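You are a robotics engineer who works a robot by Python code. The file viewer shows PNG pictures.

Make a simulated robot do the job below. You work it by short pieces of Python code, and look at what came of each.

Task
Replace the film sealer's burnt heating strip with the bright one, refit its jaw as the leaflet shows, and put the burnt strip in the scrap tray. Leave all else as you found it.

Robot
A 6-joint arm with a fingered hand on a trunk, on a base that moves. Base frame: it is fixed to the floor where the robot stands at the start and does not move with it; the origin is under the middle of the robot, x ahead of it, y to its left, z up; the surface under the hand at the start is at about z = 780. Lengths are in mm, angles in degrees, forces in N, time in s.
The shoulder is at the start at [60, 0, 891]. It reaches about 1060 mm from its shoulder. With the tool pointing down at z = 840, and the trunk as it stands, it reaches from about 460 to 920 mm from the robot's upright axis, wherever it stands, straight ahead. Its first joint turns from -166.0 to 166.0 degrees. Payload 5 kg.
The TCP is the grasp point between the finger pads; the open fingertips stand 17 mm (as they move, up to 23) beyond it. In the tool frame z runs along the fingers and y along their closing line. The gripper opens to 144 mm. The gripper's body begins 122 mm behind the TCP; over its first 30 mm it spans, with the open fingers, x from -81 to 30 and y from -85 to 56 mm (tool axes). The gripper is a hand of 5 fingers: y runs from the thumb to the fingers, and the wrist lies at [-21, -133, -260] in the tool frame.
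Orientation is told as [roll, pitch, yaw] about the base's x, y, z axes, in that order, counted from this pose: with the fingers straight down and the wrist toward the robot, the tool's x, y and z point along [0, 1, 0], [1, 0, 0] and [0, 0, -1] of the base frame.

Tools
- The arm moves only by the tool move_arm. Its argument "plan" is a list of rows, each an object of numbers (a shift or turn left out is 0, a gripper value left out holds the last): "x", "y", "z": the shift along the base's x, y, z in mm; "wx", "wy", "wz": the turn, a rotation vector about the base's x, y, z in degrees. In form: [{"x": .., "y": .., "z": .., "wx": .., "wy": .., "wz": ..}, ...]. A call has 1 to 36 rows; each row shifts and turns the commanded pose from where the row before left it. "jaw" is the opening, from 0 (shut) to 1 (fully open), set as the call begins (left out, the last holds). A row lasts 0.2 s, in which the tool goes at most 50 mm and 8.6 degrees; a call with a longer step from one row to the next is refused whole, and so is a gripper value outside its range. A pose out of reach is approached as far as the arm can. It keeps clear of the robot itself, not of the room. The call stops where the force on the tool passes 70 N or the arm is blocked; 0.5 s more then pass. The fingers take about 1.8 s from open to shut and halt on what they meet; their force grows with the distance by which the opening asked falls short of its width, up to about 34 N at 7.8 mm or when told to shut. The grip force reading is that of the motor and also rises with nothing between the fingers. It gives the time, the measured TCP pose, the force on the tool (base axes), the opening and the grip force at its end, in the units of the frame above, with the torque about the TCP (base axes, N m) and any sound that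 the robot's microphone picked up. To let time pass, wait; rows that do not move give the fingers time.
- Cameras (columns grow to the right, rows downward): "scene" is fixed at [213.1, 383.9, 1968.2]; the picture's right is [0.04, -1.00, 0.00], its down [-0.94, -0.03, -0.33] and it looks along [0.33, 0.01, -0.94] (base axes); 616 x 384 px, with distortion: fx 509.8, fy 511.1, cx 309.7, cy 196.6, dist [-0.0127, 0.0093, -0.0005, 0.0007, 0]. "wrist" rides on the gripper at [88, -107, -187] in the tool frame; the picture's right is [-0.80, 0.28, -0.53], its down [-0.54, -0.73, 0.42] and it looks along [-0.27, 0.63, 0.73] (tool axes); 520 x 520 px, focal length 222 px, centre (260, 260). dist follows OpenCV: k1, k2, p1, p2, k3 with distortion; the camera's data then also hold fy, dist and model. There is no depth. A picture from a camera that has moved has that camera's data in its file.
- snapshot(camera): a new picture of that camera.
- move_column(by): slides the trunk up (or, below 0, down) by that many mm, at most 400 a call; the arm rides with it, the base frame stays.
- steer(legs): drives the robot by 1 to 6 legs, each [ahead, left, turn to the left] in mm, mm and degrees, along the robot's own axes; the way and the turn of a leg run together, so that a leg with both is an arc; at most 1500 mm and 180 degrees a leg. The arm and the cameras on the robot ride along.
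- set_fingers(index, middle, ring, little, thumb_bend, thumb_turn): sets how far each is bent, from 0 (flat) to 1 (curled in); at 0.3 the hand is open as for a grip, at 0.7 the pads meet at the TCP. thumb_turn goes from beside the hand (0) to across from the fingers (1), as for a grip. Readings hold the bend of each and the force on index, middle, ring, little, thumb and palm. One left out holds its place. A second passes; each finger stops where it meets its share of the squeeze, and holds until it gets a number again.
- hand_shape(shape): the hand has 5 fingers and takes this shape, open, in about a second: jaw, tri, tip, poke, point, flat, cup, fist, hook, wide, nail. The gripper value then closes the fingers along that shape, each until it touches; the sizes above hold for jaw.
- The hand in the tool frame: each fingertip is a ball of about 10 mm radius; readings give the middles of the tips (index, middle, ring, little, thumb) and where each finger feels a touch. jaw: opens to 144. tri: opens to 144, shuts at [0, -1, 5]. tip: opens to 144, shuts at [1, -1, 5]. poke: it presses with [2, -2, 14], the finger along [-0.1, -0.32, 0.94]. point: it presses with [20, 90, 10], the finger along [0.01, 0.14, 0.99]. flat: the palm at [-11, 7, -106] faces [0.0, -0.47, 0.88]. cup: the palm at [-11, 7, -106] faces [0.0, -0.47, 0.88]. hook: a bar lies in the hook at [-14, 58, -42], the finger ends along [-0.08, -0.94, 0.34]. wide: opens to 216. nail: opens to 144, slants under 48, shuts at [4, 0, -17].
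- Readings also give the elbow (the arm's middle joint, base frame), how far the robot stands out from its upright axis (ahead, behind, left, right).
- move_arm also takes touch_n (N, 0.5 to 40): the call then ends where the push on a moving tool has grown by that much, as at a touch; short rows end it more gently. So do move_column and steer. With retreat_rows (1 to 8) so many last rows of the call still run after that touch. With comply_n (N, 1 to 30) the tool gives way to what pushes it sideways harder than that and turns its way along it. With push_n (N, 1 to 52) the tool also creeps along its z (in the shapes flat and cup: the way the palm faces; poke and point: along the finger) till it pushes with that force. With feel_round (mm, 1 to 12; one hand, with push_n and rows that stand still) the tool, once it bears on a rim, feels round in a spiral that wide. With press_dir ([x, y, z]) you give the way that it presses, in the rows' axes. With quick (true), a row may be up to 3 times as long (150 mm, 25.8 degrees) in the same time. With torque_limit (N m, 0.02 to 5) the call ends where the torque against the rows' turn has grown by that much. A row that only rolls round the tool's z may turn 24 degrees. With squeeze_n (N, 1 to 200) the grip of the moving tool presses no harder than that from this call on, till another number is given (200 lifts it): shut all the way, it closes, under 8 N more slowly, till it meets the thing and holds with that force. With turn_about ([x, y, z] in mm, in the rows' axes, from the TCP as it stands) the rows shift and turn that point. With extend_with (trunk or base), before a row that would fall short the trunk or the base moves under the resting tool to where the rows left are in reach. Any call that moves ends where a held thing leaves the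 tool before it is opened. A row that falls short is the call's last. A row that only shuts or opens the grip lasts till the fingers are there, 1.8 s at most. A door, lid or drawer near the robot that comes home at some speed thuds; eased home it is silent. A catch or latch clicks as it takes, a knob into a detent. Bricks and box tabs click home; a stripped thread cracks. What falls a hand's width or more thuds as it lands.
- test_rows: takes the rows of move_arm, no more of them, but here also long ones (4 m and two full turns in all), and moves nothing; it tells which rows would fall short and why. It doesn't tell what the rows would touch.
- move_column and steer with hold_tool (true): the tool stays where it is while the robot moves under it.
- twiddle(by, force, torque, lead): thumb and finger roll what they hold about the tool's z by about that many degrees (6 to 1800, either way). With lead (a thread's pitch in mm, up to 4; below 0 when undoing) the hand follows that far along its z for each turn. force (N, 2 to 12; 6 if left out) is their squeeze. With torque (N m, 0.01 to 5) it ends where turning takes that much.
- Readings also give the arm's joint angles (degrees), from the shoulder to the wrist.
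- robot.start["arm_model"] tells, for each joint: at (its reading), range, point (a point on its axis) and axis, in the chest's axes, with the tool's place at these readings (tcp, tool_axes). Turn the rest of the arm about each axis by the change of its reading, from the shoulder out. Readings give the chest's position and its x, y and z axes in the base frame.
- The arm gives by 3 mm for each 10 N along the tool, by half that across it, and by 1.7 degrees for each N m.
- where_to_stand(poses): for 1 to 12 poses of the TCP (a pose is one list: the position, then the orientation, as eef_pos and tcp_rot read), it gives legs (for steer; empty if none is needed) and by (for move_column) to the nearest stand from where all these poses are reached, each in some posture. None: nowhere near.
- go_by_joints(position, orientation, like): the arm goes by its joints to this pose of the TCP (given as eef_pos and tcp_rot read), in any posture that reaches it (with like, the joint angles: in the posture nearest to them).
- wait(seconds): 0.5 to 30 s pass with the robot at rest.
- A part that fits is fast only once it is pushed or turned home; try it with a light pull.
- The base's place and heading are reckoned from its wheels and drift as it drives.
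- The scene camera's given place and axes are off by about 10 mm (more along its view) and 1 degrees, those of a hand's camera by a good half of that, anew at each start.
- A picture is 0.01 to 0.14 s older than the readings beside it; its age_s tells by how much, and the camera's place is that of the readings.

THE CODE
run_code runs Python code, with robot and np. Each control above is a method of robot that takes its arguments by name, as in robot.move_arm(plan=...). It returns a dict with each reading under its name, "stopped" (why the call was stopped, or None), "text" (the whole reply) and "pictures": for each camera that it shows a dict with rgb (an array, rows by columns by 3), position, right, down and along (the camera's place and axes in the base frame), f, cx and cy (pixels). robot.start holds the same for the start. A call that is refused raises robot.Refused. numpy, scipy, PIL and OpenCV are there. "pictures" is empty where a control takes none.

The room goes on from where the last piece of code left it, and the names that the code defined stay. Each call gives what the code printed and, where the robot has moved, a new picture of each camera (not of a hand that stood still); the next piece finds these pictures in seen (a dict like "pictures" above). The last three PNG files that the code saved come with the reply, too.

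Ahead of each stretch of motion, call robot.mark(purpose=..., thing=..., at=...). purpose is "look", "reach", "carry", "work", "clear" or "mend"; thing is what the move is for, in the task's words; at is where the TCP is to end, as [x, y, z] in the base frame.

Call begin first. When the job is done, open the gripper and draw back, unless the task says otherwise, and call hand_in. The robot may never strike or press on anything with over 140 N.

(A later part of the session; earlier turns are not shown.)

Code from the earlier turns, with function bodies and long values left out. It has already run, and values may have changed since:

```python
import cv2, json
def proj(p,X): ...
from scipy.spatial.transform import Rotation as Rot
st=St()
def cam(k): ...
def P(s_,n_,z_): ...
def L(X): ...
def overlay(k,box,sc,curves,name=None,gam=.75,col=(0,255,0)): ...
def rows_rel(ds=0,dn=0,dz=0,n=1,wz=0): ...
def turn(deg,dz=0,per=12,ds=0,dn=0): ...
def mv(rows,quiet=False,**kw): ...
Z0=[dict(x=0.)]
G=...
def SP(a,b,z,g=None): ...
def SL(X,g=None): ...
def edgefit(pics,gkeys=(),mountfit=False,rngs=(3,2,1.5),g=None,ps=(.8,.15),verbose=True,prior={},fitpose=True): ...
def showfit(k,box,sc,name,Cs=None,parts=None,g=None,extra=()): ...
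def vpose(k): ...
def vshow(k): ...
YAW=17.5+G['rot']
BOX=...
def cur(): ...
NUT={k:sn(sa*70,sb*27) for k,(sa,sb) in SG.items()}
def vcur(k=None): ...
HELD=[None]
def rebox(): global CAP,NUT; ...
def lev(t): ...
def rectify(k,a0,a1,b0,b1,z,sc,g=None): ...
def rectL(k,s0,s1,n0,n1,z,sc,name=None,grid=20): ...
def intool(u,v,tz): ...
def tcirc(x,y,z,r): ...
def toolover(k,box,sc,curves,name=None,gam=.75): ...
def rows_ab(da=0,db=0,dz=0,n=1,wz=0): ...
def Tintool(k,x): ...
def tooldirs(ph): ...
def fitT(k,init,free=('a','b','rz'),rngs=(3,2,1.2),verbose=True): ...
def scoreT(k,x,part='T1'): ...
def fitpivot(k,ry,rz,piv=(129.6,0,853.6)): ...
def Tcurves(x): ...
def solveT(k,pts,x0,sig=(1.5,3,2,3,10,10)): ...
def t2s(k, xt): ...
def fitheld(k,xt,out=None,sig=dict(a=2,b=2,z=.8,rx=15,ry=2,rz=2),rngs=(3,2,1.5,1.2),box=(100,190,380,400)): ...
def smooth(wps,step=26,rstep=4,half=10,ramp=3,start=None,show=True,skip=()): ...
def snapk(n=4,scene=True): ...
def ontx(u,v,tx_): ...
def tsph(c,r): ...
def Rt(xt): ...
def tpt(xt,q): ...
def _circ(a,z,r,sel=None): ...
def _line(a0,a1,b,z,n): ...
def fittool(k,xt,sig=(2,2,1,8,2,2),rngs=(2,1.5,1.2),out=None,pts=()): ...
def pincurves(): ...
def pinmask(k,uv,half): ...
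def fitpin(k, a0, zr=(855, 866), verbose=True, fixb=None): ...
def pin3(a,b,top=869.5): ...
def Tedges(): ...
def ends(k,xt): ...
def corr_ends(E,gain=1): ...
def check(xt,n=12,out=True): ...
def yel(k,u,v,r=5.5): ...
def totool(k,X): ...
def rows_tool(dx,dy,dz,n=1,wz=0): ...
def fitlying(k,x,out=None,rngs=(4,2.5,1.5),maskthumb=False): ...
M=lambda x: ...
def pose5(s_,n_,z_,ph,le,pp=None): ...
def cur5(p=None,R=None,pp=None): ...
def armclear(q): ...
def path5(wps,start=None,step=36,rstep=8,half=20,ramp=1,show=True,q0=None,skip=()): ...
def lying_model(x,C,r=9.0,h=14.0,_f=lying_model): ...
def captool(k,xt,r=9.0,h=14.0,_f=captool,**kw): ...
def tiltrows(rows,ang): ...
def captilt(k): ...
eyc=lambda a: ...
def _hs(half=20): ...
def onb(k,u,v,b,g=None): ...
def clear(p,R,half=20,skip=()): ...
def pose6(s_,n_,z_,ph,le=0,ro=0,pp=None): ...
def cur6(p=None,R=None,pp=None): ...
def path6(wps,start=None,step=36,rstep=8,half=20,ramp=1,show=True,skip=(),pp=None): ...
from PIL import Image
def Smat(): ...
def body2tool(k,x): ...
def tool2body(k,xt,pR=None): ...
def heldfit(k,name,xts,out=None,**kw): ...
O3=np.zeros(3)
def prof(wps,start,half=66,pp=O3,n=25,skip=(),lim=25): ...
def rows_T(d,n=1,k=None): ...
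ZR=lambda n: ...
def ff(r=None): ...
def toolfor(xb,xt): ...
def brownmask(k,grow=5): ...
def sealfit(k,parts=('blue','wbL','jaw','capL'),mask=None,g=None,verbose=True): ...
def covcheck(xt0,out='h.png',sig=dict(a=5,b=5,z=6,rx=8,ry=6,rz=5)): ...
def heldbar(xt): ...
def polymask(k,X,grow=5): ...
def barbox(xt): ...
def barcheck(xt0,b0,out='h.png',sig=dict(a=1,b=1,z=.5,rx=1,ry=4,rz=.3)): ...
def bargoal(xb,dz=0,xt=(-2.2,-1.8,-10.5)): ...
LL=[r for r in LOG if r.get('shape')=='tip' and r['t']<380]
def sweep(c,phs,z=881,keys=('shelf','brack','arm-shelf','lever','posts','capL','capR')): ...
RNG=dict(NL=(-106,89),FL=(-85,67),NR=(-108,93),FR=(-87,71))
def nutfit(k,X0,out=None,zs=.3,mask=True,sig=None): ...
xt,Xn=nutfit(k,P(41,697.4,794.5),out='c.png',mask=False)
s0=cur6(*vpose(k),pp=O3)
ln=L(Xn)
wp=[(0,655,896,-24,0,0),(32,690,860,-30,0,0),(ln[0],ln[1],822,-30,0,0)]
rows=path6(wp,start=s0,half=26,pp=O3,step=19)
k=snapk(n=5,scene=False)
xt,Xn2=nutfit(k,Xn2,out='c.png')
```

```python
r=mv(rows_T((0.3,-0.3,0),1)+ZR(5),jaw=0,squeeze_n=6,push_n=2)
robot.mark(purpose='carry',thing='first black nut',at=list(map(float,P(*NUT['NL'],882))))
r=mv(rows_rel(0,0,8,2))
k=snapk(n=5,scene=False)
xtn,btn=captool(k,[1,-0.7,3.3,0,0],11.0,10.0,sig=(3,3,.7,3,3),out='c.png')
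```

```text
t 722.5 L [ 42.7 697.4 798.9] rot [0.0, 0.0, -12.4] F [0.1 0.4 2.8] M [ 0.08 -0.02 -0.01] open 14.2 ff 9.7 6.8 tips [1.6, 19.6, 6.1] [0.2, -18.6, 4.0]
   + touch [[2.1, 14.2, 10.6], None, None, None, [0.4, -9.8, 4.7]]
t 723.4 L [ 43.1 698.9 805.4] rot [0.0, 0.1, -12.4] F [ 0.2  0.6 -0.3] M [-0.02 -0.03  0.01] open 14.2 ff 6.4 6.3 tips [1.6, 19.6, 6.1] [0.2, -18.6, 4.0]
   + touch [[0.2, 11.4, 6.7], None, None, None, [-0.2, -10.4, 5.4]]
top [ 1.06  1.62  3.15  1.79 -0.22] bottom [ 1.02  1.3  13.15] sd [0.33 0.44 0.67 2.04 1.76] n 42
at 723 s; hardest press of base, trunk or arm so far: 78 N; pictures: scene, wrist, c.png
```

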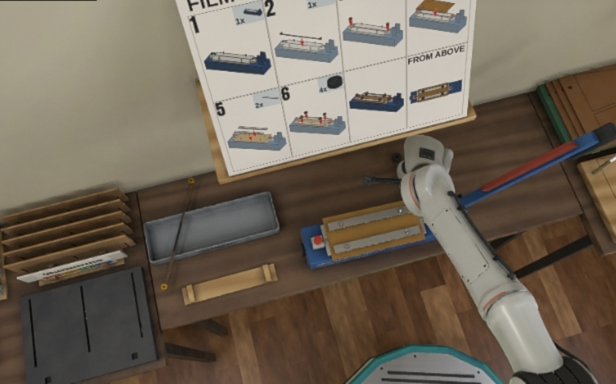

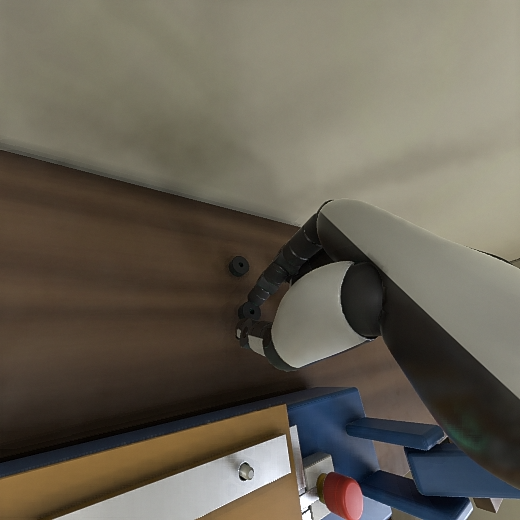

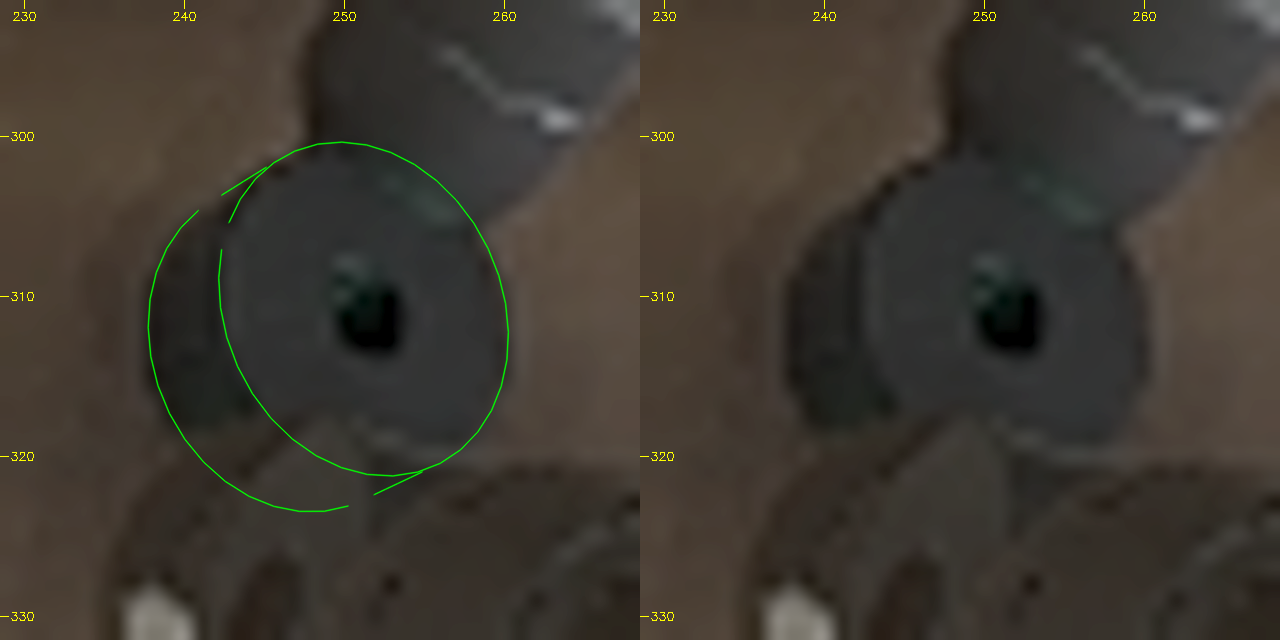

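```python
def nutbottom(xt): return xt[:3]+Rot.from_euler('xy',xt[3:5]*0.5,degrees=True).apply([0,0,14.5])
nb=nutbottom(xtn);print(nb)
HELD[0]=np.array([[1,0.5,8,11.5],[1,0.5,12.5,5.5]])
s0=cur6(pp=nb);c=NUT['NL']
wp=[(s0[0]-3,s0[1]-1,830,-24,0,0),(18,678,874,-8,0,0),(-50,618,886,28,0,0),(-135,565,885,74,0,0),(c[0],c[1],872.5,RNG['NL'][1],0,0)]
prof(wp,s0,half=20,pp=nb,n=14)
rows=path6(wp,start=s0,half=20,pp=nb,step=34)
```

```text
[ 1.03540991  1.39092834 17.65257524]
[43, 701, 788, -30, 0, 0] {'base': 22, 'jaw': 22, 'table': 6, 'pFL': 17, 'sheet': 10, 'barF': 22} 102
[40, 700, 830, -24, 0, 0] {'sheet': 19} 100
[29, 689, 862, -15, 0, 0] {} 100
[13, 674, 876, -5, 0, 0] {} 101
[-3, 658, 881, 4, 0, 0] {} 103
[-22, 641, 884, 14, 0, 0] {'studs': 19, 'barF': 25} 105
[-41, 625, 886, 23, 0, 0] {'studs': 19, 'barF': 24} 105
[-59, 612, 886, 33, 0, 0] {'studs': 16, 'barF': 23} 105
[-77, 600, 886, 42, 0, 0] {'studs': 16, 'barF': 23} 105
[-95, 588, 886, 51, 0, 0] {'studs': 16, 'barF': 24} 103
[-113, 578, 886, 61, 0, 0] {'studs': 16} 101
[-129, 568, 885, 70, 0, 0] {'studs': 15, 'barN': 23} 99
[-143, 560, 882, 80, 0, 0] {'jaw': 25, 'studs': 12, 'sheet': 24, 'barN': 20} 97
[-155, 554, 872, 89, 0, 0] {'shelf': 23, 'jaw': 15, 'studs': 3, 'sheet': 15, 'barN': 10, 'arm-shelf': 19} 94
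17 rows; clearance {'shelf': 23, 'base': 22, 'jaw': 15, 'studs': 3, 'table': 6, 'pFL': 17, 'capL': 27, 'sheet': 10, 'barF': 22, 'barN': 10, 'arm-shelf': 19} q [ -22.   12.    0.   94.   13.   88. -122.]
at 723 s; hardest press of base, trunk or arm so far: 78 N; pictures: none, as the robot has not moved
```

```python
for nm_,b_ in(('N',-27.1),('F',26.3)): pass
G['bNb']=0;G['bFb']=-0.8
SPARTS=('blue','wbL','wbR','capL','capR','cov','barN','barF')
def heldnut(k,xt0,out='c.png'):
    xt,bt=captool(k,xt0,11.0,10.0,sig=(3,3,.5,2,2),out=out);p,R=vpose(k);nb=nutbottom(xt)
    print('   nut top',SL(p+R@xt[:3]).round(1),'collar bottom',SL(p+R@nb).round(1));return xt,SL(p+R@nb)
def nutmask(k):
    m=np.zeros((520,520),np.uint8);cv2.circle(m,(249,312),17,1,-1);return m
r=mv(rows)
k=snapk(n=5,scene=True);C=sealfit(k,parts=SPARTS,mask=nutmask(k));vshow(k);showfit(k,(130,130,400,520),3,'f.png',C)
xtn,B_=heldnut(k,xtn)
```

```text
t 727.1 L [-155.5  550.9  891.5] rot [-0.2, 0.2, 106.7] F [ 0.1 -0.3  0.4] M [ 0.01  0.03 -0.03] open 14.2 ff 6.0 6.1 tips [1.6, 19.6, 6.1] [0.2, -18.6, 4.0]
   + touch [[0.5, 10.6, 6.3], None, None, None, [-0.2, -9.7, 5.1]]
297 n 143 mad 0.34 [-0.15 -0.5   1.72 -0.05 -0.03  0.12]
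297 vision [-70.09 -26.98 892.  ] [-0.13  0.26 91.14] read [-70.  -29.7 891.5] [-0.2  0.2 90.9]
top [ 1.39  1.    3.11  1.73 -1.44] bottom [ 1.14  0.7  13.1 ] sd [0.26 0.34 0.49 1.63 1.45] n 44
   nut top [-71.  -28.4 888.9] collar bottom [-70.8 -28.2 874.4]
at 727 s; hardest press of base, trunk or arm so far: 78 N; pictures: scene, wrist, f.png, c.png
```

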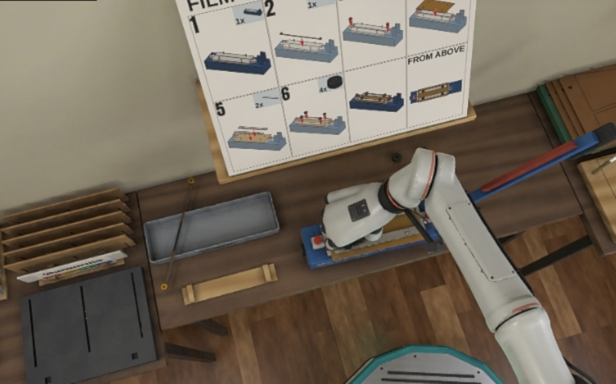

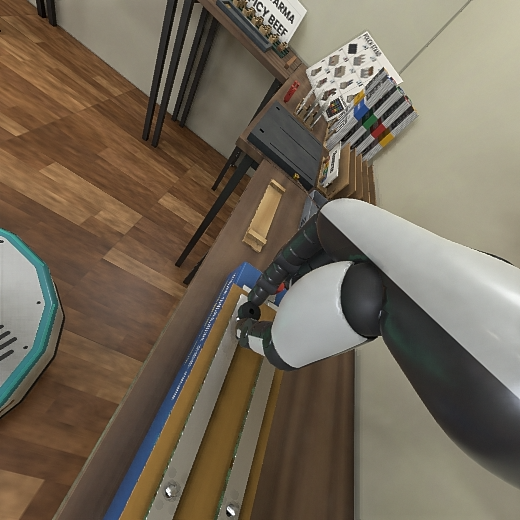

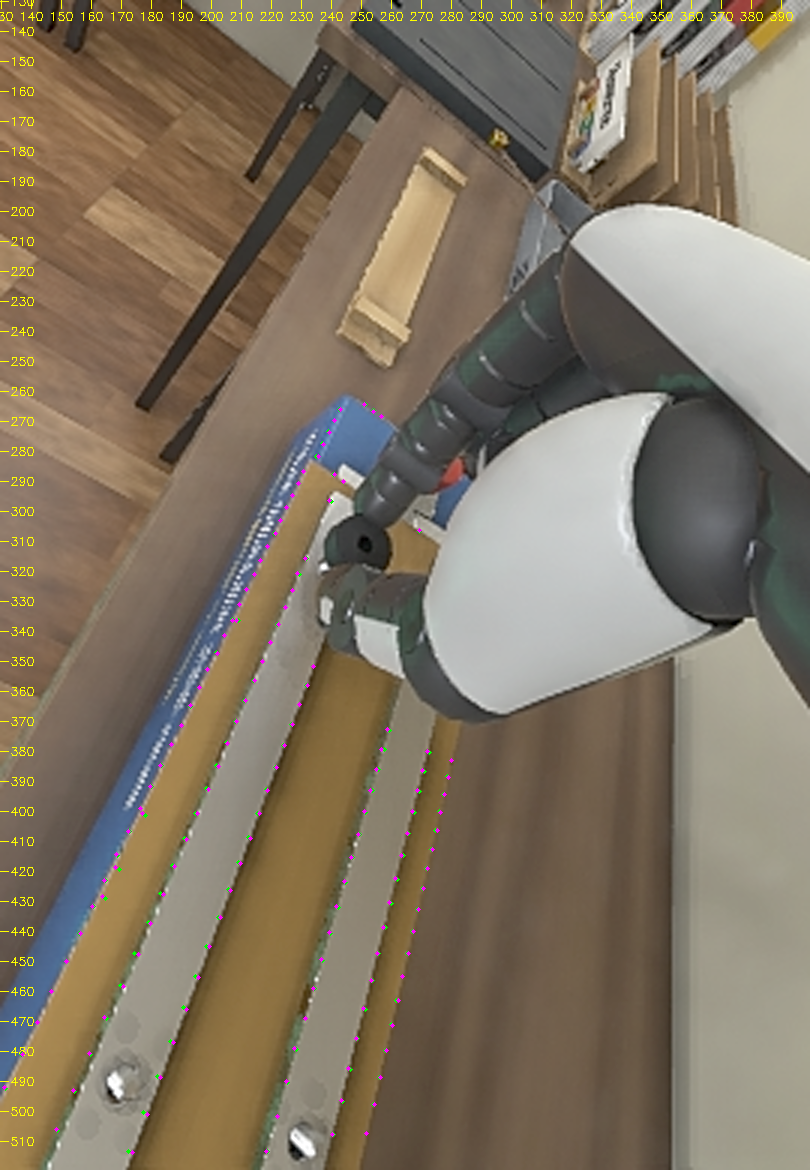

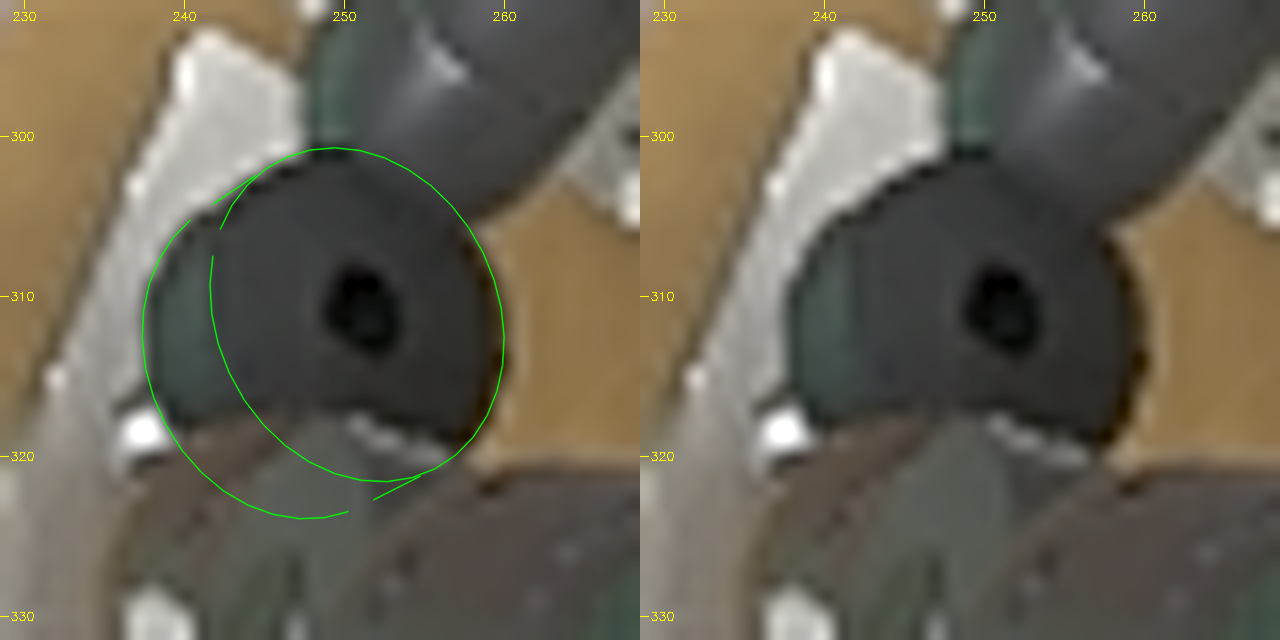

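```python
def studcurves(a_,b_):
    t=np.linspace(0,2*np.pi,30);return [SP(a_+r_*np.cos(t),b_+r_*np.sin(t),np.full(30,z)) for r_,z in((2.5,860.6),(2.5,866),(1.7,867))]
def showstuds(k,ab,out='o.png',w=11,sc=14):
    T_=[]
    for on in(1,0):
        row=[]
        for a_,b_ in ab:
            u=np.round(proj(cam(k),SP(a_,b_,863.5))[0]).astype(int);u=np.clip(u,w,520-w)
            row.append(overlay(k,(u[0]-w,u[1]-w,u[0]+w,u[1]+w),sc,studcurves(a_,b_) if on else []))
        T_.append(np.hstack(row))
    Image.fromarray(np.vstack(T_)).save(out)
showstuds(k,[(-70,-27),(70,-27),(70,27)])
```

```text
at 727 s; hardest press of base, trunk or arm so far: 78 N; pictures: o.png
```

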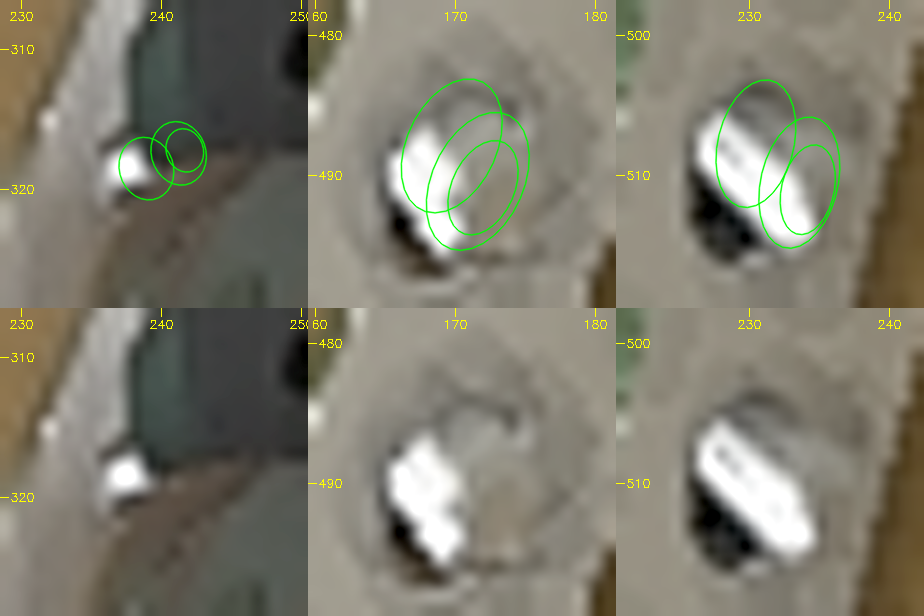

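```python
r=mv(rows_ab(1.0,1.2,-5.5,2))
k=snapk(n=5,scene=False);C=sealfit(k,parts=SPARTS,mask=nutmask(k));vshow(k)
xtn,B_=heldnut(k,xtn)
showstuds(k,[(-70,-27),(70,-27),(70,27)])
```

```text
t 728.6 L [-154.3  552.4  883.8] rot [0.0, 0.0, 106.7] F [-2.5  0.1 -0.5] M [-0.01  0.04 -0.01] open 14.3 ff 7.4 5.2 tips [1.6, 19.6, 6.1] [0.2, -18.6, 4.0]
   + touch [[0.8, 10.3, 5.6], None, None, None, [-0.1, -9.8, 4.4]]
298 n 136 mad 0.29 [ 0.15 -0.17  0.81 -0.04  0.    0.12]
298 vision [-68.38 -26.21 885.53] [9.000e-02 6.000e-02 9.097e+01] read [-68.8 -28.2 883.8] [ 0.   0.  90.9]
top [ 1.53  1.14  3.03  1.21 -2.06] bottom [ 1.17  0.93 13.02] sd [0.25 0.35 0.49 1.72 1.44] n 44
   nut top [-69.5 -27.8 882.5] collar bottom [-69.3 -27.5 868. ]
at 729 s; hardest press of base, trunk or arm so far: 78 N; pictures: scene, wrist, c.png, o.png
```

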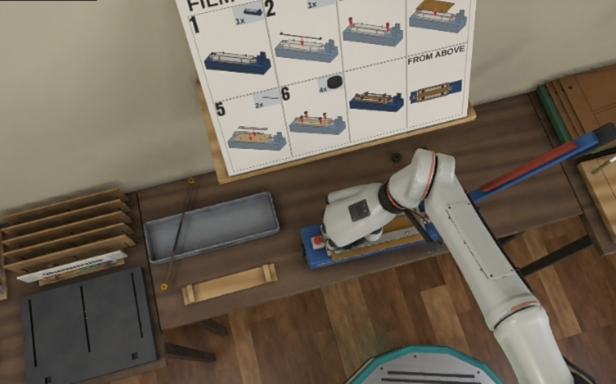

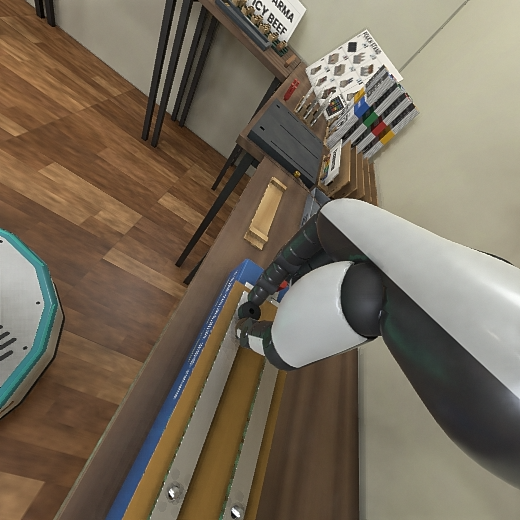

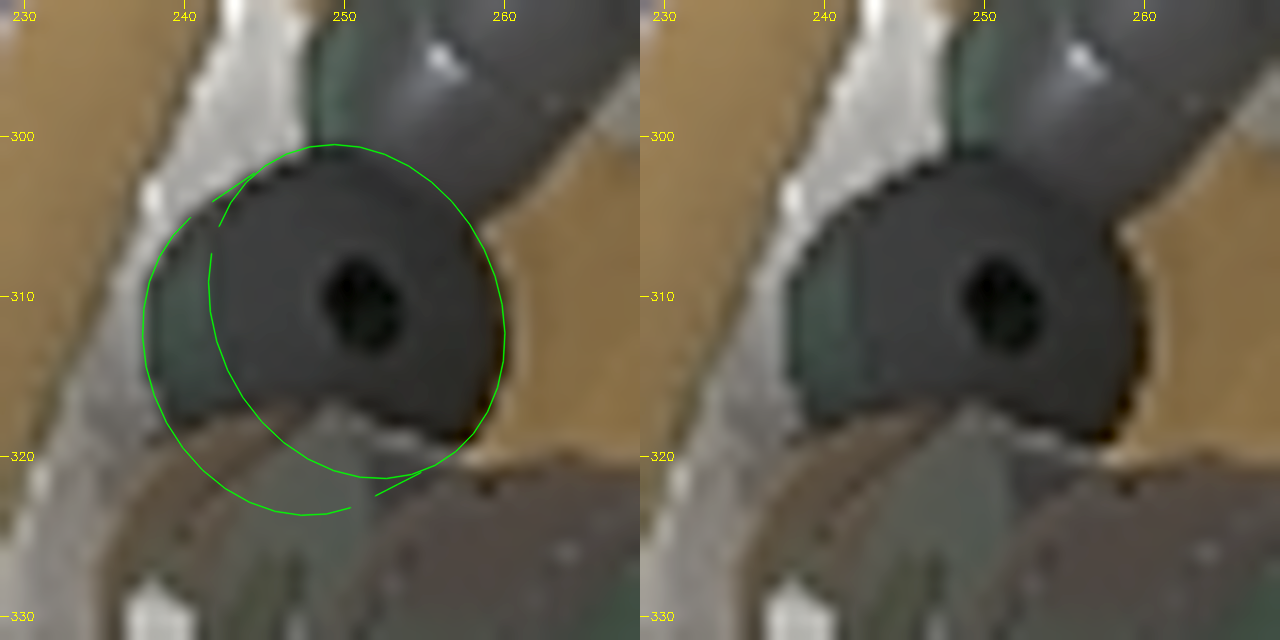

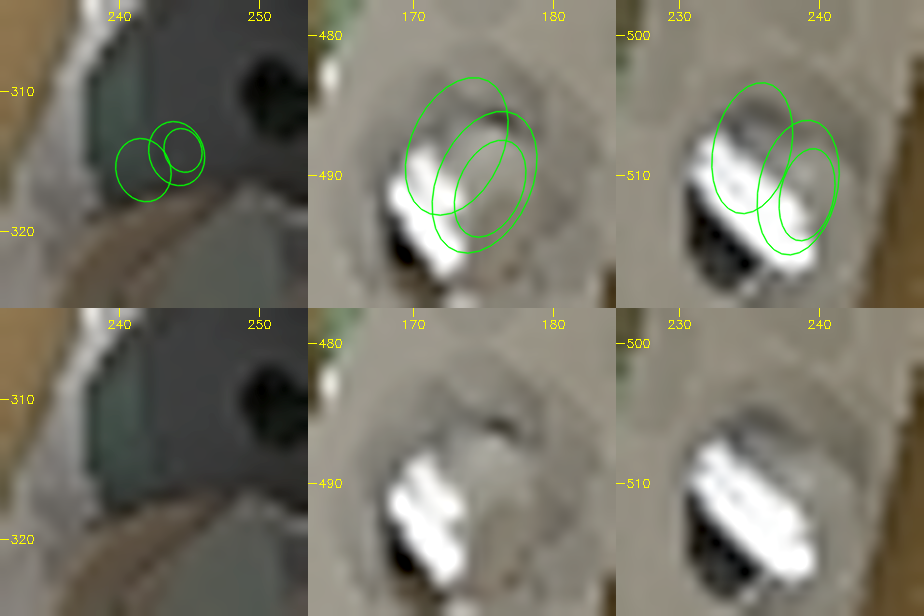

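```python
r=mv(rows_ab(-0.9,0,0,1)+rows_ab(0,0,-5,5),touch_n=3.5)
k=snapk(n=5,scene=False);C=sealfit(k,parts=SPARTS,mask=nutmask(k));vshow(k)
xtn,B_=heldnut(k,xtn)
showstuds(k,[(-70,-27),(70,-27),(70,27)])
```

```text
t 730.2 L [-155.4  554.2  880.4] rot [0.0, 0.0, 106.7] F [-0.5 -0.9  1.9] M [-0.03  0.03  0.01] open 15.9 ff 7.0 6.2 tips [0.9, 17.8, 6.1] [-0.5, -20.4, 4.4]
   + touch [[0.8, 10.6, 5.7], None, None, None, [0.5, -10.7, 4.0]]
299 n 134 mad 0.28 [ 0.29 -0.9   0.35 -0.07  0.    0.15]
299 vision [-70.22 -25.61 880.91] [1.000e-02 1.400e-01 9.094e+01] read [-69.9 -26.4 880.4] [ 0.   0.  90.9]
top [ 1.76  0.92  3.    1.71 -2.22] bottom [ 1.38  0.62 12.98] sd [0.26 0.36 0.49 1.66 1.39] n 49
   nut top [-71.1 -27.4 877.9] collar bottom [-70.9 -27.1 863.4]
at 730 s; hardest press of base, trunk or arm so far: 78 N; pictures: scene, wrist, c.png, o.png
```

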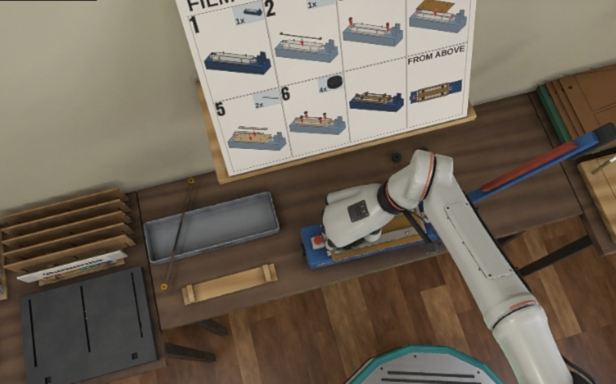

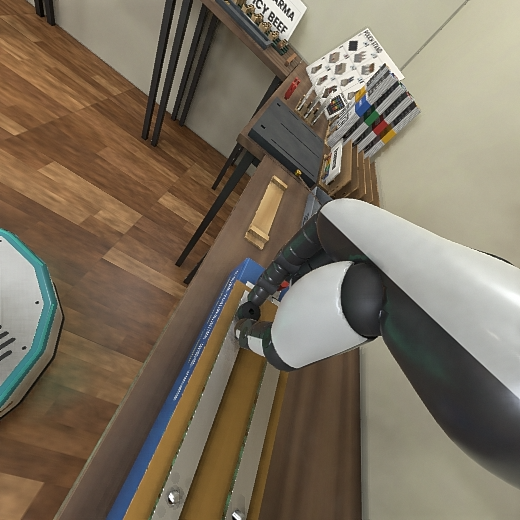

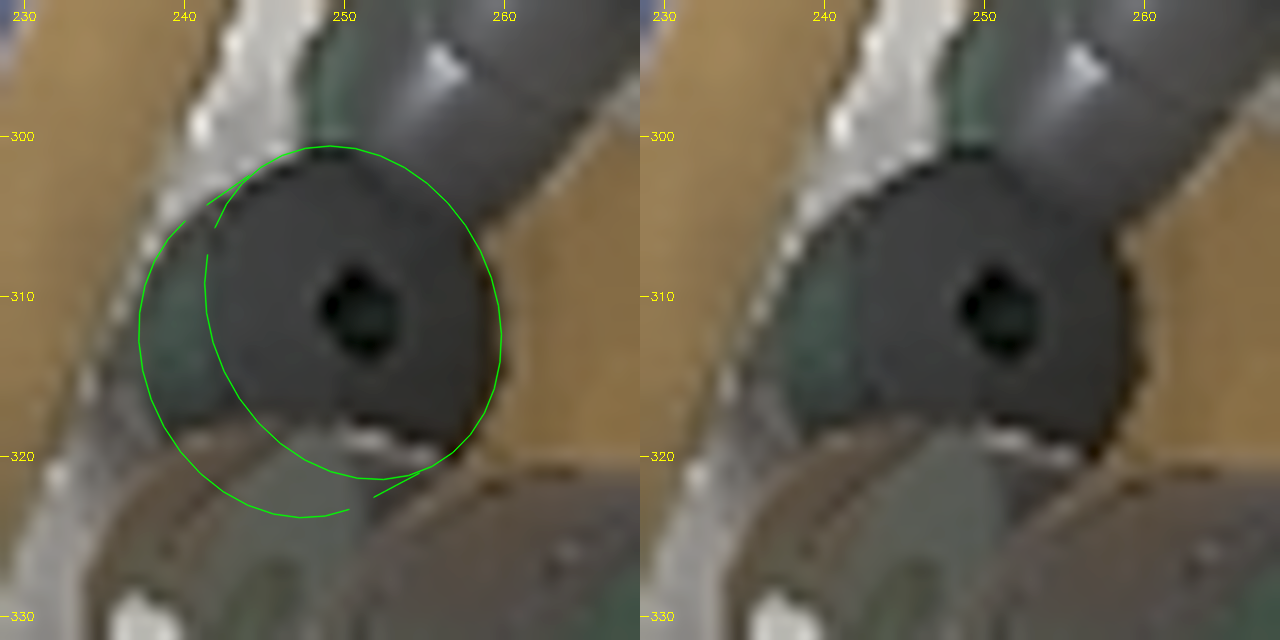

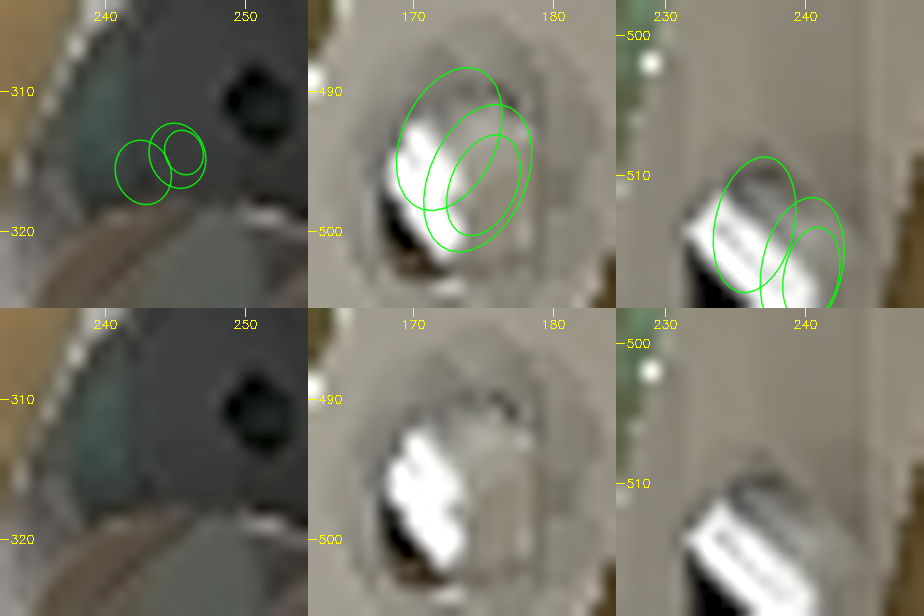

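```python
def turn_ax(deg,dz,per,off,ph0=None):
    # roll about the vertical through the point 'off' (tool x,y), which keeps its place
    n=int(np.ceil(abs(deg)/per-1e-6));ph0=cur()[3] if ph0 is None else ph0;rows=[]
    o=lambda ph:np.dot(off,tooldirs(ph))
    for i in range(n):
        d=o(ph0+deg*i/n)-o(ph0+deg*(i+1)/n);rows+=rows_rel(d[0],d[1],dz/n,1,deg/n)
    return rows
robot.mark(purpose='work',thing='first black nut, screw on',at=list(map(float,P(*NUT['NL'],878))))
lo,hi=RNG['NL'];DONE={}
r=mv(turn_ax(lo-cur()[3],-0.45,16,(1.2,0.6)),jaw=0,squeeze_n=10);DONE['NL']=hi-lo
k=snapk(n=5,scene=False);C=sealfit(k,parts=SPARTS,mask=nutmask(k));vshow(k)
xtn,B_=heldnut(k,xtn)
```

```text
t 733.5 L [-156.3  552.2  880. ] rot [0.4, 0.0, -88.3] F [ 1.4 -2.1 -0.4] M [-0.03 -0.    0.  ] open 15.3 ff 10.7 9.1 tips [0.9, 17.8, 6.1] [-1.2, -19.6, 3.7]
   + touch [[-0.5, 10.7, 6.2], None, None, None, [-0.5, -9.7, 4.0]]
300 n 323 mad 0.32 [ 1.    0.19 -0.41 -0.08  0.11  0.14]
300 vision [-70.89 -27.61 880.03] [   0.38   -0.19 -103.91] read [-70.8 -28.5 880. ] [   0.4    0.  -104.1]
top [ 0.75  0.59  2.91  2.86 -0.67] bottom [ 0.63  0.09 12.89] sd [0.27 0.35 0.49 1.61 1.51] n 47
   nut top [-70.1 -27.  877.1] collar bottom [-70.4 -26.9 862.6]
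at 733 s; hardest press of base, trunk or arm so far: 78 N; pictures: scene, wrist, c.png
```

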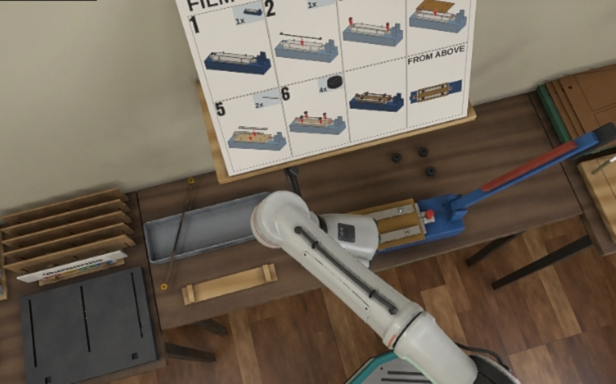

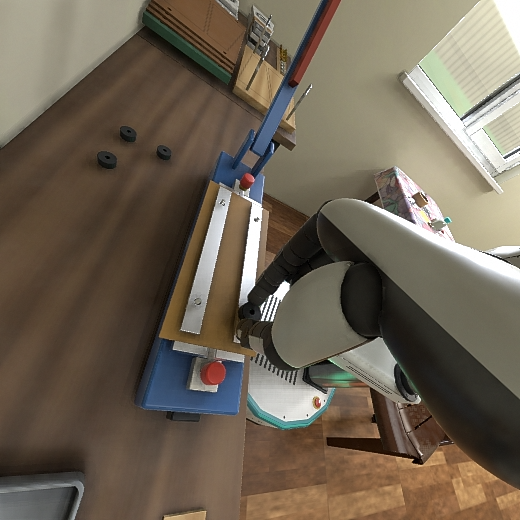

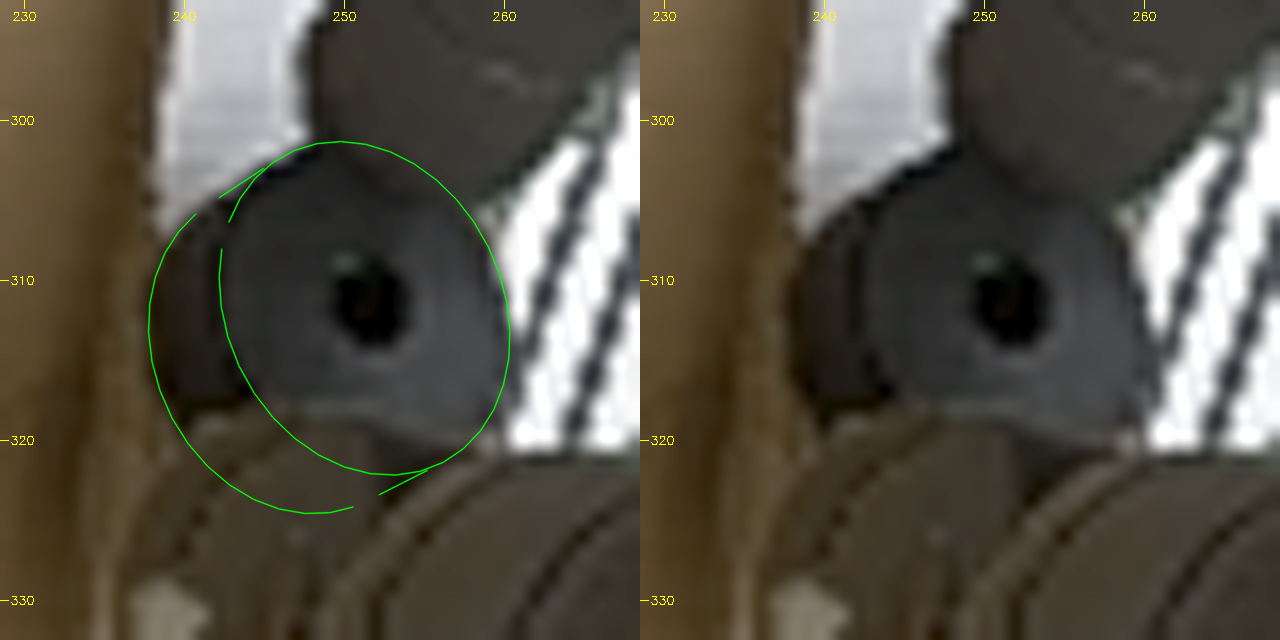

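```python
print(Z0)
ON=[]
def sparts(): return SPARTS+tuple('nut'+q for q in ON)
def nutheight(k,nm):
    a_,b_={'NL':(-70,-27),'FL':(-70,27),'NR':(70,-27),'FR':(70,27)}[nm];rs=max(0,3.5-DONE[nm]/360*.8)
    g=dict(G);g['dz'+nm]=rs;edgefit({k:['nut'+nm]},gkeys=['dz'+nm],g=g,fitpose=False,rngs=(2,1.5),verbose=False);return round(g['dz'+nm],2)
def screwon(nm,n,sq=12,tl=0.12,per=16,zoff=0):
    lo,hi=RNG[nm];c=NUT[nm]
    for i in range(n):
        r=mv(Z0+turn(hi-cur()[3],0,23),jaw=0.22,quiet=True)
        if r['stopped']: return False
        k=snapk(n=2,scene=False);sealfit(k,parts=sparts(),mask=nutmask(k),verbose=False);h=nutheight(k,nm)
        rs=max(0,3.5-DONE[nm]/360*.8);v=vcur();e=np.r_[c,877.5+rs+zoff]-v[:3];e=np.where(np.abs(e)>0.6,e*.8,0)
        pre=rows_rel(*e) if e.any() else []
        ph0=cur()[3]
        r=mv(pre+Z0+turn(lo-ph0,-min(rs,0.8*(hi-lo)/360),per),jaw=0,squeeze_n=sq,torque_limit=tl,quiet=True);DONE[nm]+=ph0-cur()[3]
        print(i,'t',r['t'],'seen',h,'exp',round(rs,2),'corr',e.round(1),'done',round(DONE[nm]),'ph',round(cur()[3]),'F',L(r['wrist_force']).round(1),'Mz',r['moment'][2],'open',r['opening'],'ff',r['finger forces'][0],r['finger forces'][4],r.get('heard',''))
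        if r['stopped'] or r['opening']<10: return False
    return True
screwon('NL',3)
```

```text
[{'x': 0.0}]
0 t 742.1 seen 2.94 exp 3.07 corr [0. 0. 0.] done 390 ph -106 F [ 4.7 -1.4  0.2] Mz 0.05 open 16.9 ff 13.1 8.4 
1 t 750.4 seen 2.31 exp 2.63 corr [ 1.1  0.  -1.2] done 586 ph -106 F [ 2.6  1.1 -0.3] Mz -0.01 open 18.5 ff 11.5 8.9 
2 t 758.3 seen 2.28 exp 2.2 corr [0.5 1.4 0. ] done 782 ph -106 F [-1.  -3.2  0.2] Mz 0.05 open 19.0 ff 9.4 10.4
at 758 s; hardest press of base, trunk or arm so far: 78 N; pictures: scene, wrist
```

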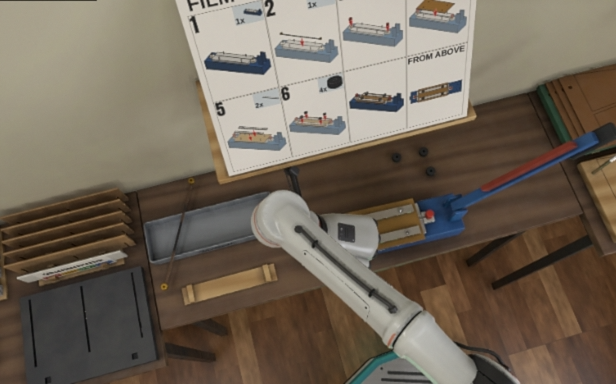

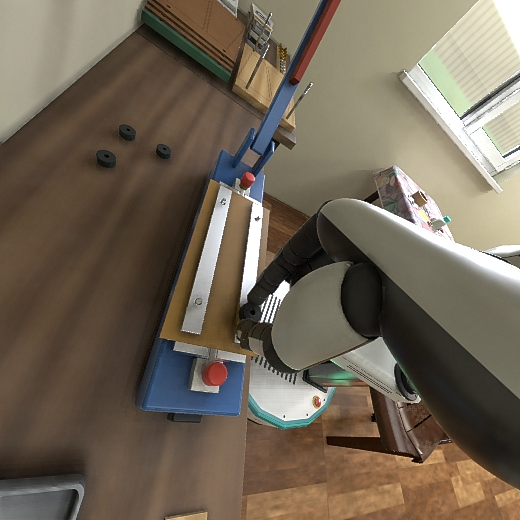

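```python
screwon('NL',5)
```

```text
0 t 768.2 seen 1.34 exp 1.76 corr [ 0.   0.  -0.7] done 978 ph -106 F [ 3.6 -3.   1. ] Mz 0.03 open 17.9 ff 13.5 9.1 
1 t 777.6 seen 1.12 exp 1.33 corr [1. 0. 0.] done 1173 ph -106 F [-1.7 -2.9  0.2] Mz 0.04 open 19.2 ff 9.3 9.9 
2 t 786.6 seen 0.47 exp 0.89 corr [ 0.  -0.6  0. ] done 1368 ph -106 F [-0.9 -2.4  0.4] Mz 0.03 open 20.1 ff 10.2 10.0 
t 795.2 L [-154.1  552.6  877. ] rot [0.5, 0.1, -87.8] F [ 0.1  0.1 -0.3] M [0.02 0.   0.18] open 16.6 ff 12.0 12.7 tips [1.1, 18.2, 4.8] [-2.5, -18.8, 4.0]
   STOP stopped in row 15: the torque grew by the amount asked; the commanded pose is now the measured one
   + touch [[0.2, 10.9, 4.9], None, None, None, [0.2, -11.3, 5.1]]
3 t 795.2 seen -0.07 exp 0.46 corr [-1.   1.2 -2.8] done 1562 ph -106 F [ 0.1  0.1 -0.3] Mz 0.18 open 16.6 ff 12.0 12.7
at 795 s; hardest press of base, trunk or arm so far: 78 N; pictures: scene, wrist
```

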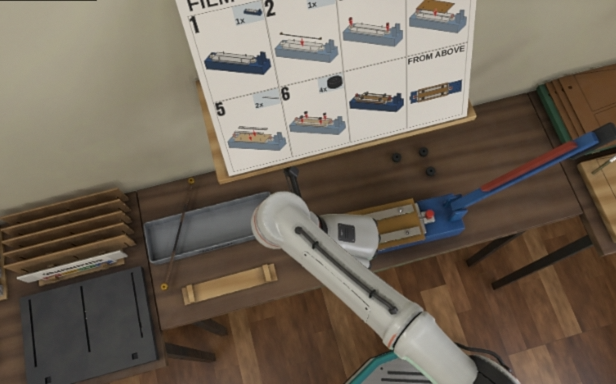

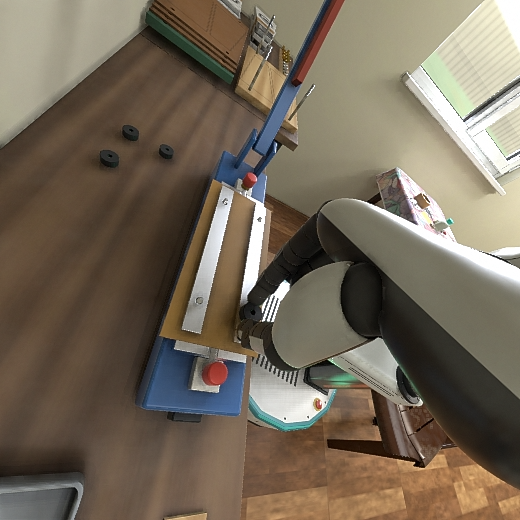

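```python
r=mv(Z0+turn(69,0,23),jaw=0.22)
k=snapk(n=4,scene=False);sealfit(k,parts=sparts(),mask=nutmask(k),verbose=False);vshow(k);print('height',nutheight(k,'NL'))
v=vcur();e=np.r_[NUT['NL'],877.2]-v[:3];print(e.round(1));e=np.where(np.abs(e)>0.6,e*.8,0)
ph0=cur()[3]
r=mv((rows_rel(*e) if e.any() else [])+Z0+turn(-66,0,6),jaw=0,squeeze_n=22,torque_limit=0.3);print('turned',ph0-cur()[3])
```

```text
t 797.4 L [-153.9  552.9  876.6] rot [0.7, 0.0, -18.9] F [ 0.2  1.1 -0.5] M [0.   0.01 0.04] open 33.4 ff 0.0 0.0 tips [0.9, 26.4, 5.2] [-0.4, -26.8, 3.5]
308 vision [-69.86 -26.77 875.95] [  0.73  -0.04 -34.53] read [-68.4 -27.7 876.6] [  0.7   0.  -34.7]
height -0.63
[-0.1 -0.2  1.2]
t 800.5 L [-153.7  552.9  877.4] rot [0.4, 0.4, -84.8] F [ 0.6  1.1 -0.5] M [-0.02  0.05  0.17] open 17.1 ff 20.4 19.9 tips [0.3, 17.5, 4.5] [-1.6, -19.0, 3.8]
   + touch [[0.5, 9.5, 5.0], None, None, None, [-0.4, -11.5, 4.0]]
turned 65.9
at 801 s; hardest press of base, trunk or arm so far: 78 N; pictures: scene, wrist
```

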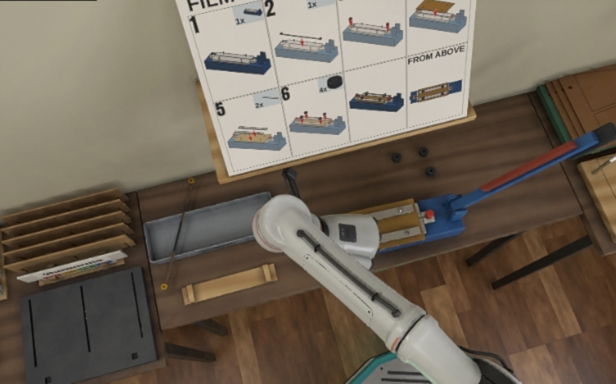

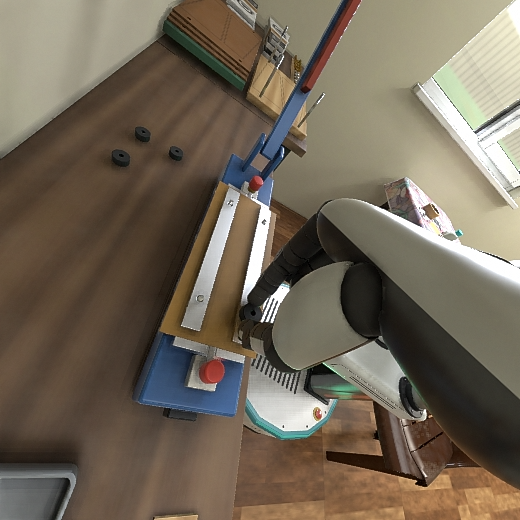

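```python
for r_ in LL[22:54]:
    print('t',r_['t'],'L',L(r_['eef_pos']).round(1),'ph',round((r_['tcp_rot'][2]-YAW+180)%360-180,1),'F',L(r_.get('mean force',r_['wrist_force'])).round(1),'Mz',r_['moment'][2],'op',r_['opening'],'ff',[r_['finger forces'][i] for i in(0,4)],(r_['stopped'] or '')[:60],r_.get('heard',''))
k=snapk(n=6,scene=True);sealfit(k,parts=sparts(),mask=nutmask(k),verbose=True);vshow(k);print('height',nutheight(k,'NL'))
g=dict(G);edgefit({'S'+k:['blue','wbR','capR']},gkeys=['cs','cn','rot'],g=g,fitpose=False)
print(st.r['text'])
```

```text
t 98.1 L [-156.   544.2  878. ] ph -100.3 F [-0.3 -0.4  0. ] Mz 0.01 op 33.6 ff [0.0, 0.0]  
t 102.6 L [-153.5  543.2  879.7] ph 79.7 F [ 0.4  1.2 -5.5] Mz -0.03 op 18.2 ff [10.8, 10.9]  
t 107.6 L [-153.9  542.8  877.9] ph -100.3 F [-0.2  0.9  0.5] Mz -0.02 op 31.7 ff [0.0, 0.0]  
t 112.2 L [-153.9  543.1  881.5] ph 79.9 F [-0.3  0.1  0.2] Mz -0.02 op 16.1 ff [13.0, 12.9]  
t 113.7 L [-154.6  543.6  900. ] ph 79.9 F [-0.4  1.  -0.2] Mz 0.01 op 16.1 ff [12.8, 12.8]  
t 117.5 L [ 40.8 697.6 803.7] ph -30.0 F [-0.3 -0.2 -0.2] Mz -0.01 op 16.1 ff [12.8, 12.8]  
t 118.8 L [ 41.  697.4 797.9] ph -30.0 F [-0.   0.9  1.2] Mz 0.0 op 16.2 ff [14.0, 13.2] stopped in row 4: the force on the tool changed by as much a 
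t 120.3 L [ 41.  697.4 797.6] ph -30.0 F [-0.1 -0.1  0.4] Mz -0.03 op 36.8 ff [0.1, 0.1]  
t 122.8 L [-15.1 598.2 892.1] ph -90.1 F [0.9 0.  0.4] Mz 0.0 op 36.3 ff [0.1, 0.0]  
t 123.6 L [-13.6 597.3 878.9] ph -89.9 F [ 0.   0.1 -0.4] Mz 0.01 op 36.3 ff [0.0, 0.1]  
t 128.4 L [-14.6 597.1 878.5] ph 72.1 F [0.8 3.1 2.8] Mz -0.02 op 18.5 ff [21.2, 21.8]  
t 132.3 L [-14.9 596.3 878.9] ph -91.4 F [0.2 0.3 0.2] Mz -0.04 op 34.7 ff [0.0, 0.0]  
t 136.6 L [-13.8 599.5 878. ] ph 73.5 F [-0.6 -0.2  0.5] Mz -0.09 op 22.4 ff [10.8, 10.2]  
t 140.5 L [-12.4 597.4 879.1] ph -89.6 F [0.  0.1 0.4] Mz -0.01 op 31.7 ff [0.1, 0.0]  
t 144.5 L [-14.4 598.2 878.2] ph 73.5 F [ 3.6 -0.3 -2.6] Mz 0.0 op 16.7 ff [11.2, 14.4]  
t 148.7 L [-14.  599.3 877.2] ph -90.0 F [ 0.6  0.5 -0.2] Mz -0.02 op 32.0 ff [0.0, 0.1]  
t 153.0 L [-13.8 598.1 880.3] ph 73.6 F [-1.  -2.1  0.6] Mz -0.03 op 15.9 ff [12.4, 11.0]  
t 156.8 L [-15.8 598.1 879.5] ph -90.0 F [-0.5 -0.  -0.4] Mz 0.01 op 30.9 ff [0.0, 0.0]  
t 160.4 L [-15.  597.6 880.1] ph 73.2 F [-1.   1.4 -0.4] Mz -0.03 op 14.7 ff [14.2, 13.0]  
t 164.4 L [-13.5 599.7 879.5] ph -89.8 F [-0.3  0.5  0.4] Mz 0.03 op 34.0 ff [0.0, 0.0]  
t 167.8 L [-16.1 598.4 878.1] ph 73.4 F [-0.5  4.8 -0.9] Mz -0.03 op 18.6 ff [12.5, 10.5]  
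t 172.5 L [-14.5 597.6 880. ] ph -90.2 F [-0.6 -0.5 -0.6] Mz -0.02 op 30.5 ff [0.0, 0.0]  
t 176.3 L [-13.7 597.6 878.3] ph 73.5 F [1.5 2.4 0.3] Mz -0.05 op 19.3 ff [12.3, 12.5]  
t 180.1 L [-14.7 597.4 878.7] ph -89.6 F [0.6 0.3 0. ] Mz 0.0 op 34.5 ff [0.0, 0.0]  
t 183.5 L [-14.7 597.8 878.9] ph 73.3 F [-0.1  1.5  0.2] Mz -0.02 op 18.4 ff [12.8, 12.6]  
t 187.3 L [-13.7 597.5 880.8] ph -89.8 F [ 0.9 -0.2 -0.4] Mz 0.02 op 32.5 ff [0.0, 0.0]  
t 191.5 L [-15.6 598.3 883.1] ph 73.2 F [-0.9 -4.4 -0.3] Mz -0.03 op 16.4 ff [13.1, 13.3]  
t 196.3 L [-14.3 599.7 881. ] ph -89.9 F [ 0.3  0.  -0.2] Mz -0.02 op 30.7 ff [0.1, 0.0]  
t 200.5 L [-15.1 598.  880.5] ph 73.1 F [-0.7  1.3  1.2] Mz -0.03 op 17.6 ff [13.2, 12.8]  
t 201.9 L [-15.1 597.  896.8] ph 73.0 F [-0.5  0.1  0. ] Mz 0.01 op 17.6 ff [12.8, 12.9]  
t 205.6 L [112.1 754.1 803.3] ph -29.5 F [ 0.4 -0.2 -0.2] Mz -0.01 op 18.8 ff [12.3, 12.3]  
t 206.9 L [111.7 751.8 798.1] ph -29.5 F [-0.4  0.1  0.5] Mz 0.02 op 18.8 ff [12.8, 12.8] stopped in row 4: the force on the tool changed by as much a 
309 n 316 mad 0.26 [ 0.85  0.37 -1.65 -0.12  0.06  0.1 ]
309 vision [-70.04 -26.38 876.89] [ 3.6000e-01  9.0000e-02 -1.0046e+02] read [-68.2 -27.6 877.4] [   0.4    0.4 -100.6]
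height -0.6
{'cs': (np.float64(-85.35), np.float64(0.37)), 'cn': (np.float64(575.89), np.float64(0.32)), 'rot': (np.float64(-1.78), np.float64(0.15))}
S309 n 136 mad 0.64 [0. 0. 0. 0. 0. 0.]
t: 800.5
eef_pos: [481.1, 312.8, 877.4]
tcp_rot: [0.4, 0.4, -84.8]
wrist_force: [1.2, -0.2, -0.5]
moment: [0.04, 0.03, 0.17]
opening: 17.1
finger_force: 22.4
shape: tip
bend: [0.66, 1.0, 1.0, 1.0, 0.65, 1.0]
finger forces: [20.4, 0.0, 0.0, 0.0, 19.9, 0.0]
fingertips: [[0.3, 17.5, 4.5], [-11.3, -2.5, -83.2], [-35.4, -5.7, -92.7], [-51.3, -8.4, -100.1], [-1.6, -19.0, 3.8]]
touch: [[0.5, 9.5, 5.0], -, -, -, [-0.4, -11.5, 4.0]]
joint angles: [-49.1, 23.6, 0.0, 80.2, -71.7, 127.4, 89.1]
elbow: [176.8, 135.1, 1200.7]
joints allow a turn about the tool's z of: [40.0, -110.0]
trunk travel left (down, up): [-300.0, 290.0]
robot x, y, heading: [3.4, 0.0, 0.1]
stands out: [571.0, 319.0, 500.0, 319.0]
chest position: [1.4, 2.3, 889.4]
chest axes: [[1.0, -0.0011, -0.0009], [0.0011, 1.0, -0.0016], [0.0009, 0.0016, 1.0]]
hardest press of base, trunk or arm so far: 78 N
stops so far: 1
at 801 s; hardest press of base, trunk or arm so far: 78 N; pictures: none, as the robot has not moved
```

```python
ph0=cur()[3]
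r=mv(ZR(1)+turn(-7.5,0,2.5)+ZR(3),jaw=0,squeeze_n=32,torque_limit=0.25);print('turned',ph0-cur()[3])
```

```text
t 802.1 L [-154.1  552.6  877.3] rot [0.5, 0.3, -92.3] F [ 2.5 -0.6 -0.1] M [0.01 0.02 0.17] open 16.7 ff 32.5 29.4 tips [0.3, 17.5, 4.5] [-1.2, -18.3, 2.8]
   + touch [[0.4, 11.2, 4.9], None, None, None, [0.5, -10.6, 4.2]]
turned 7.5
at 802 s; hardest press of base, trunk or arm so far: 78 N; pictures: scene, wrist
```

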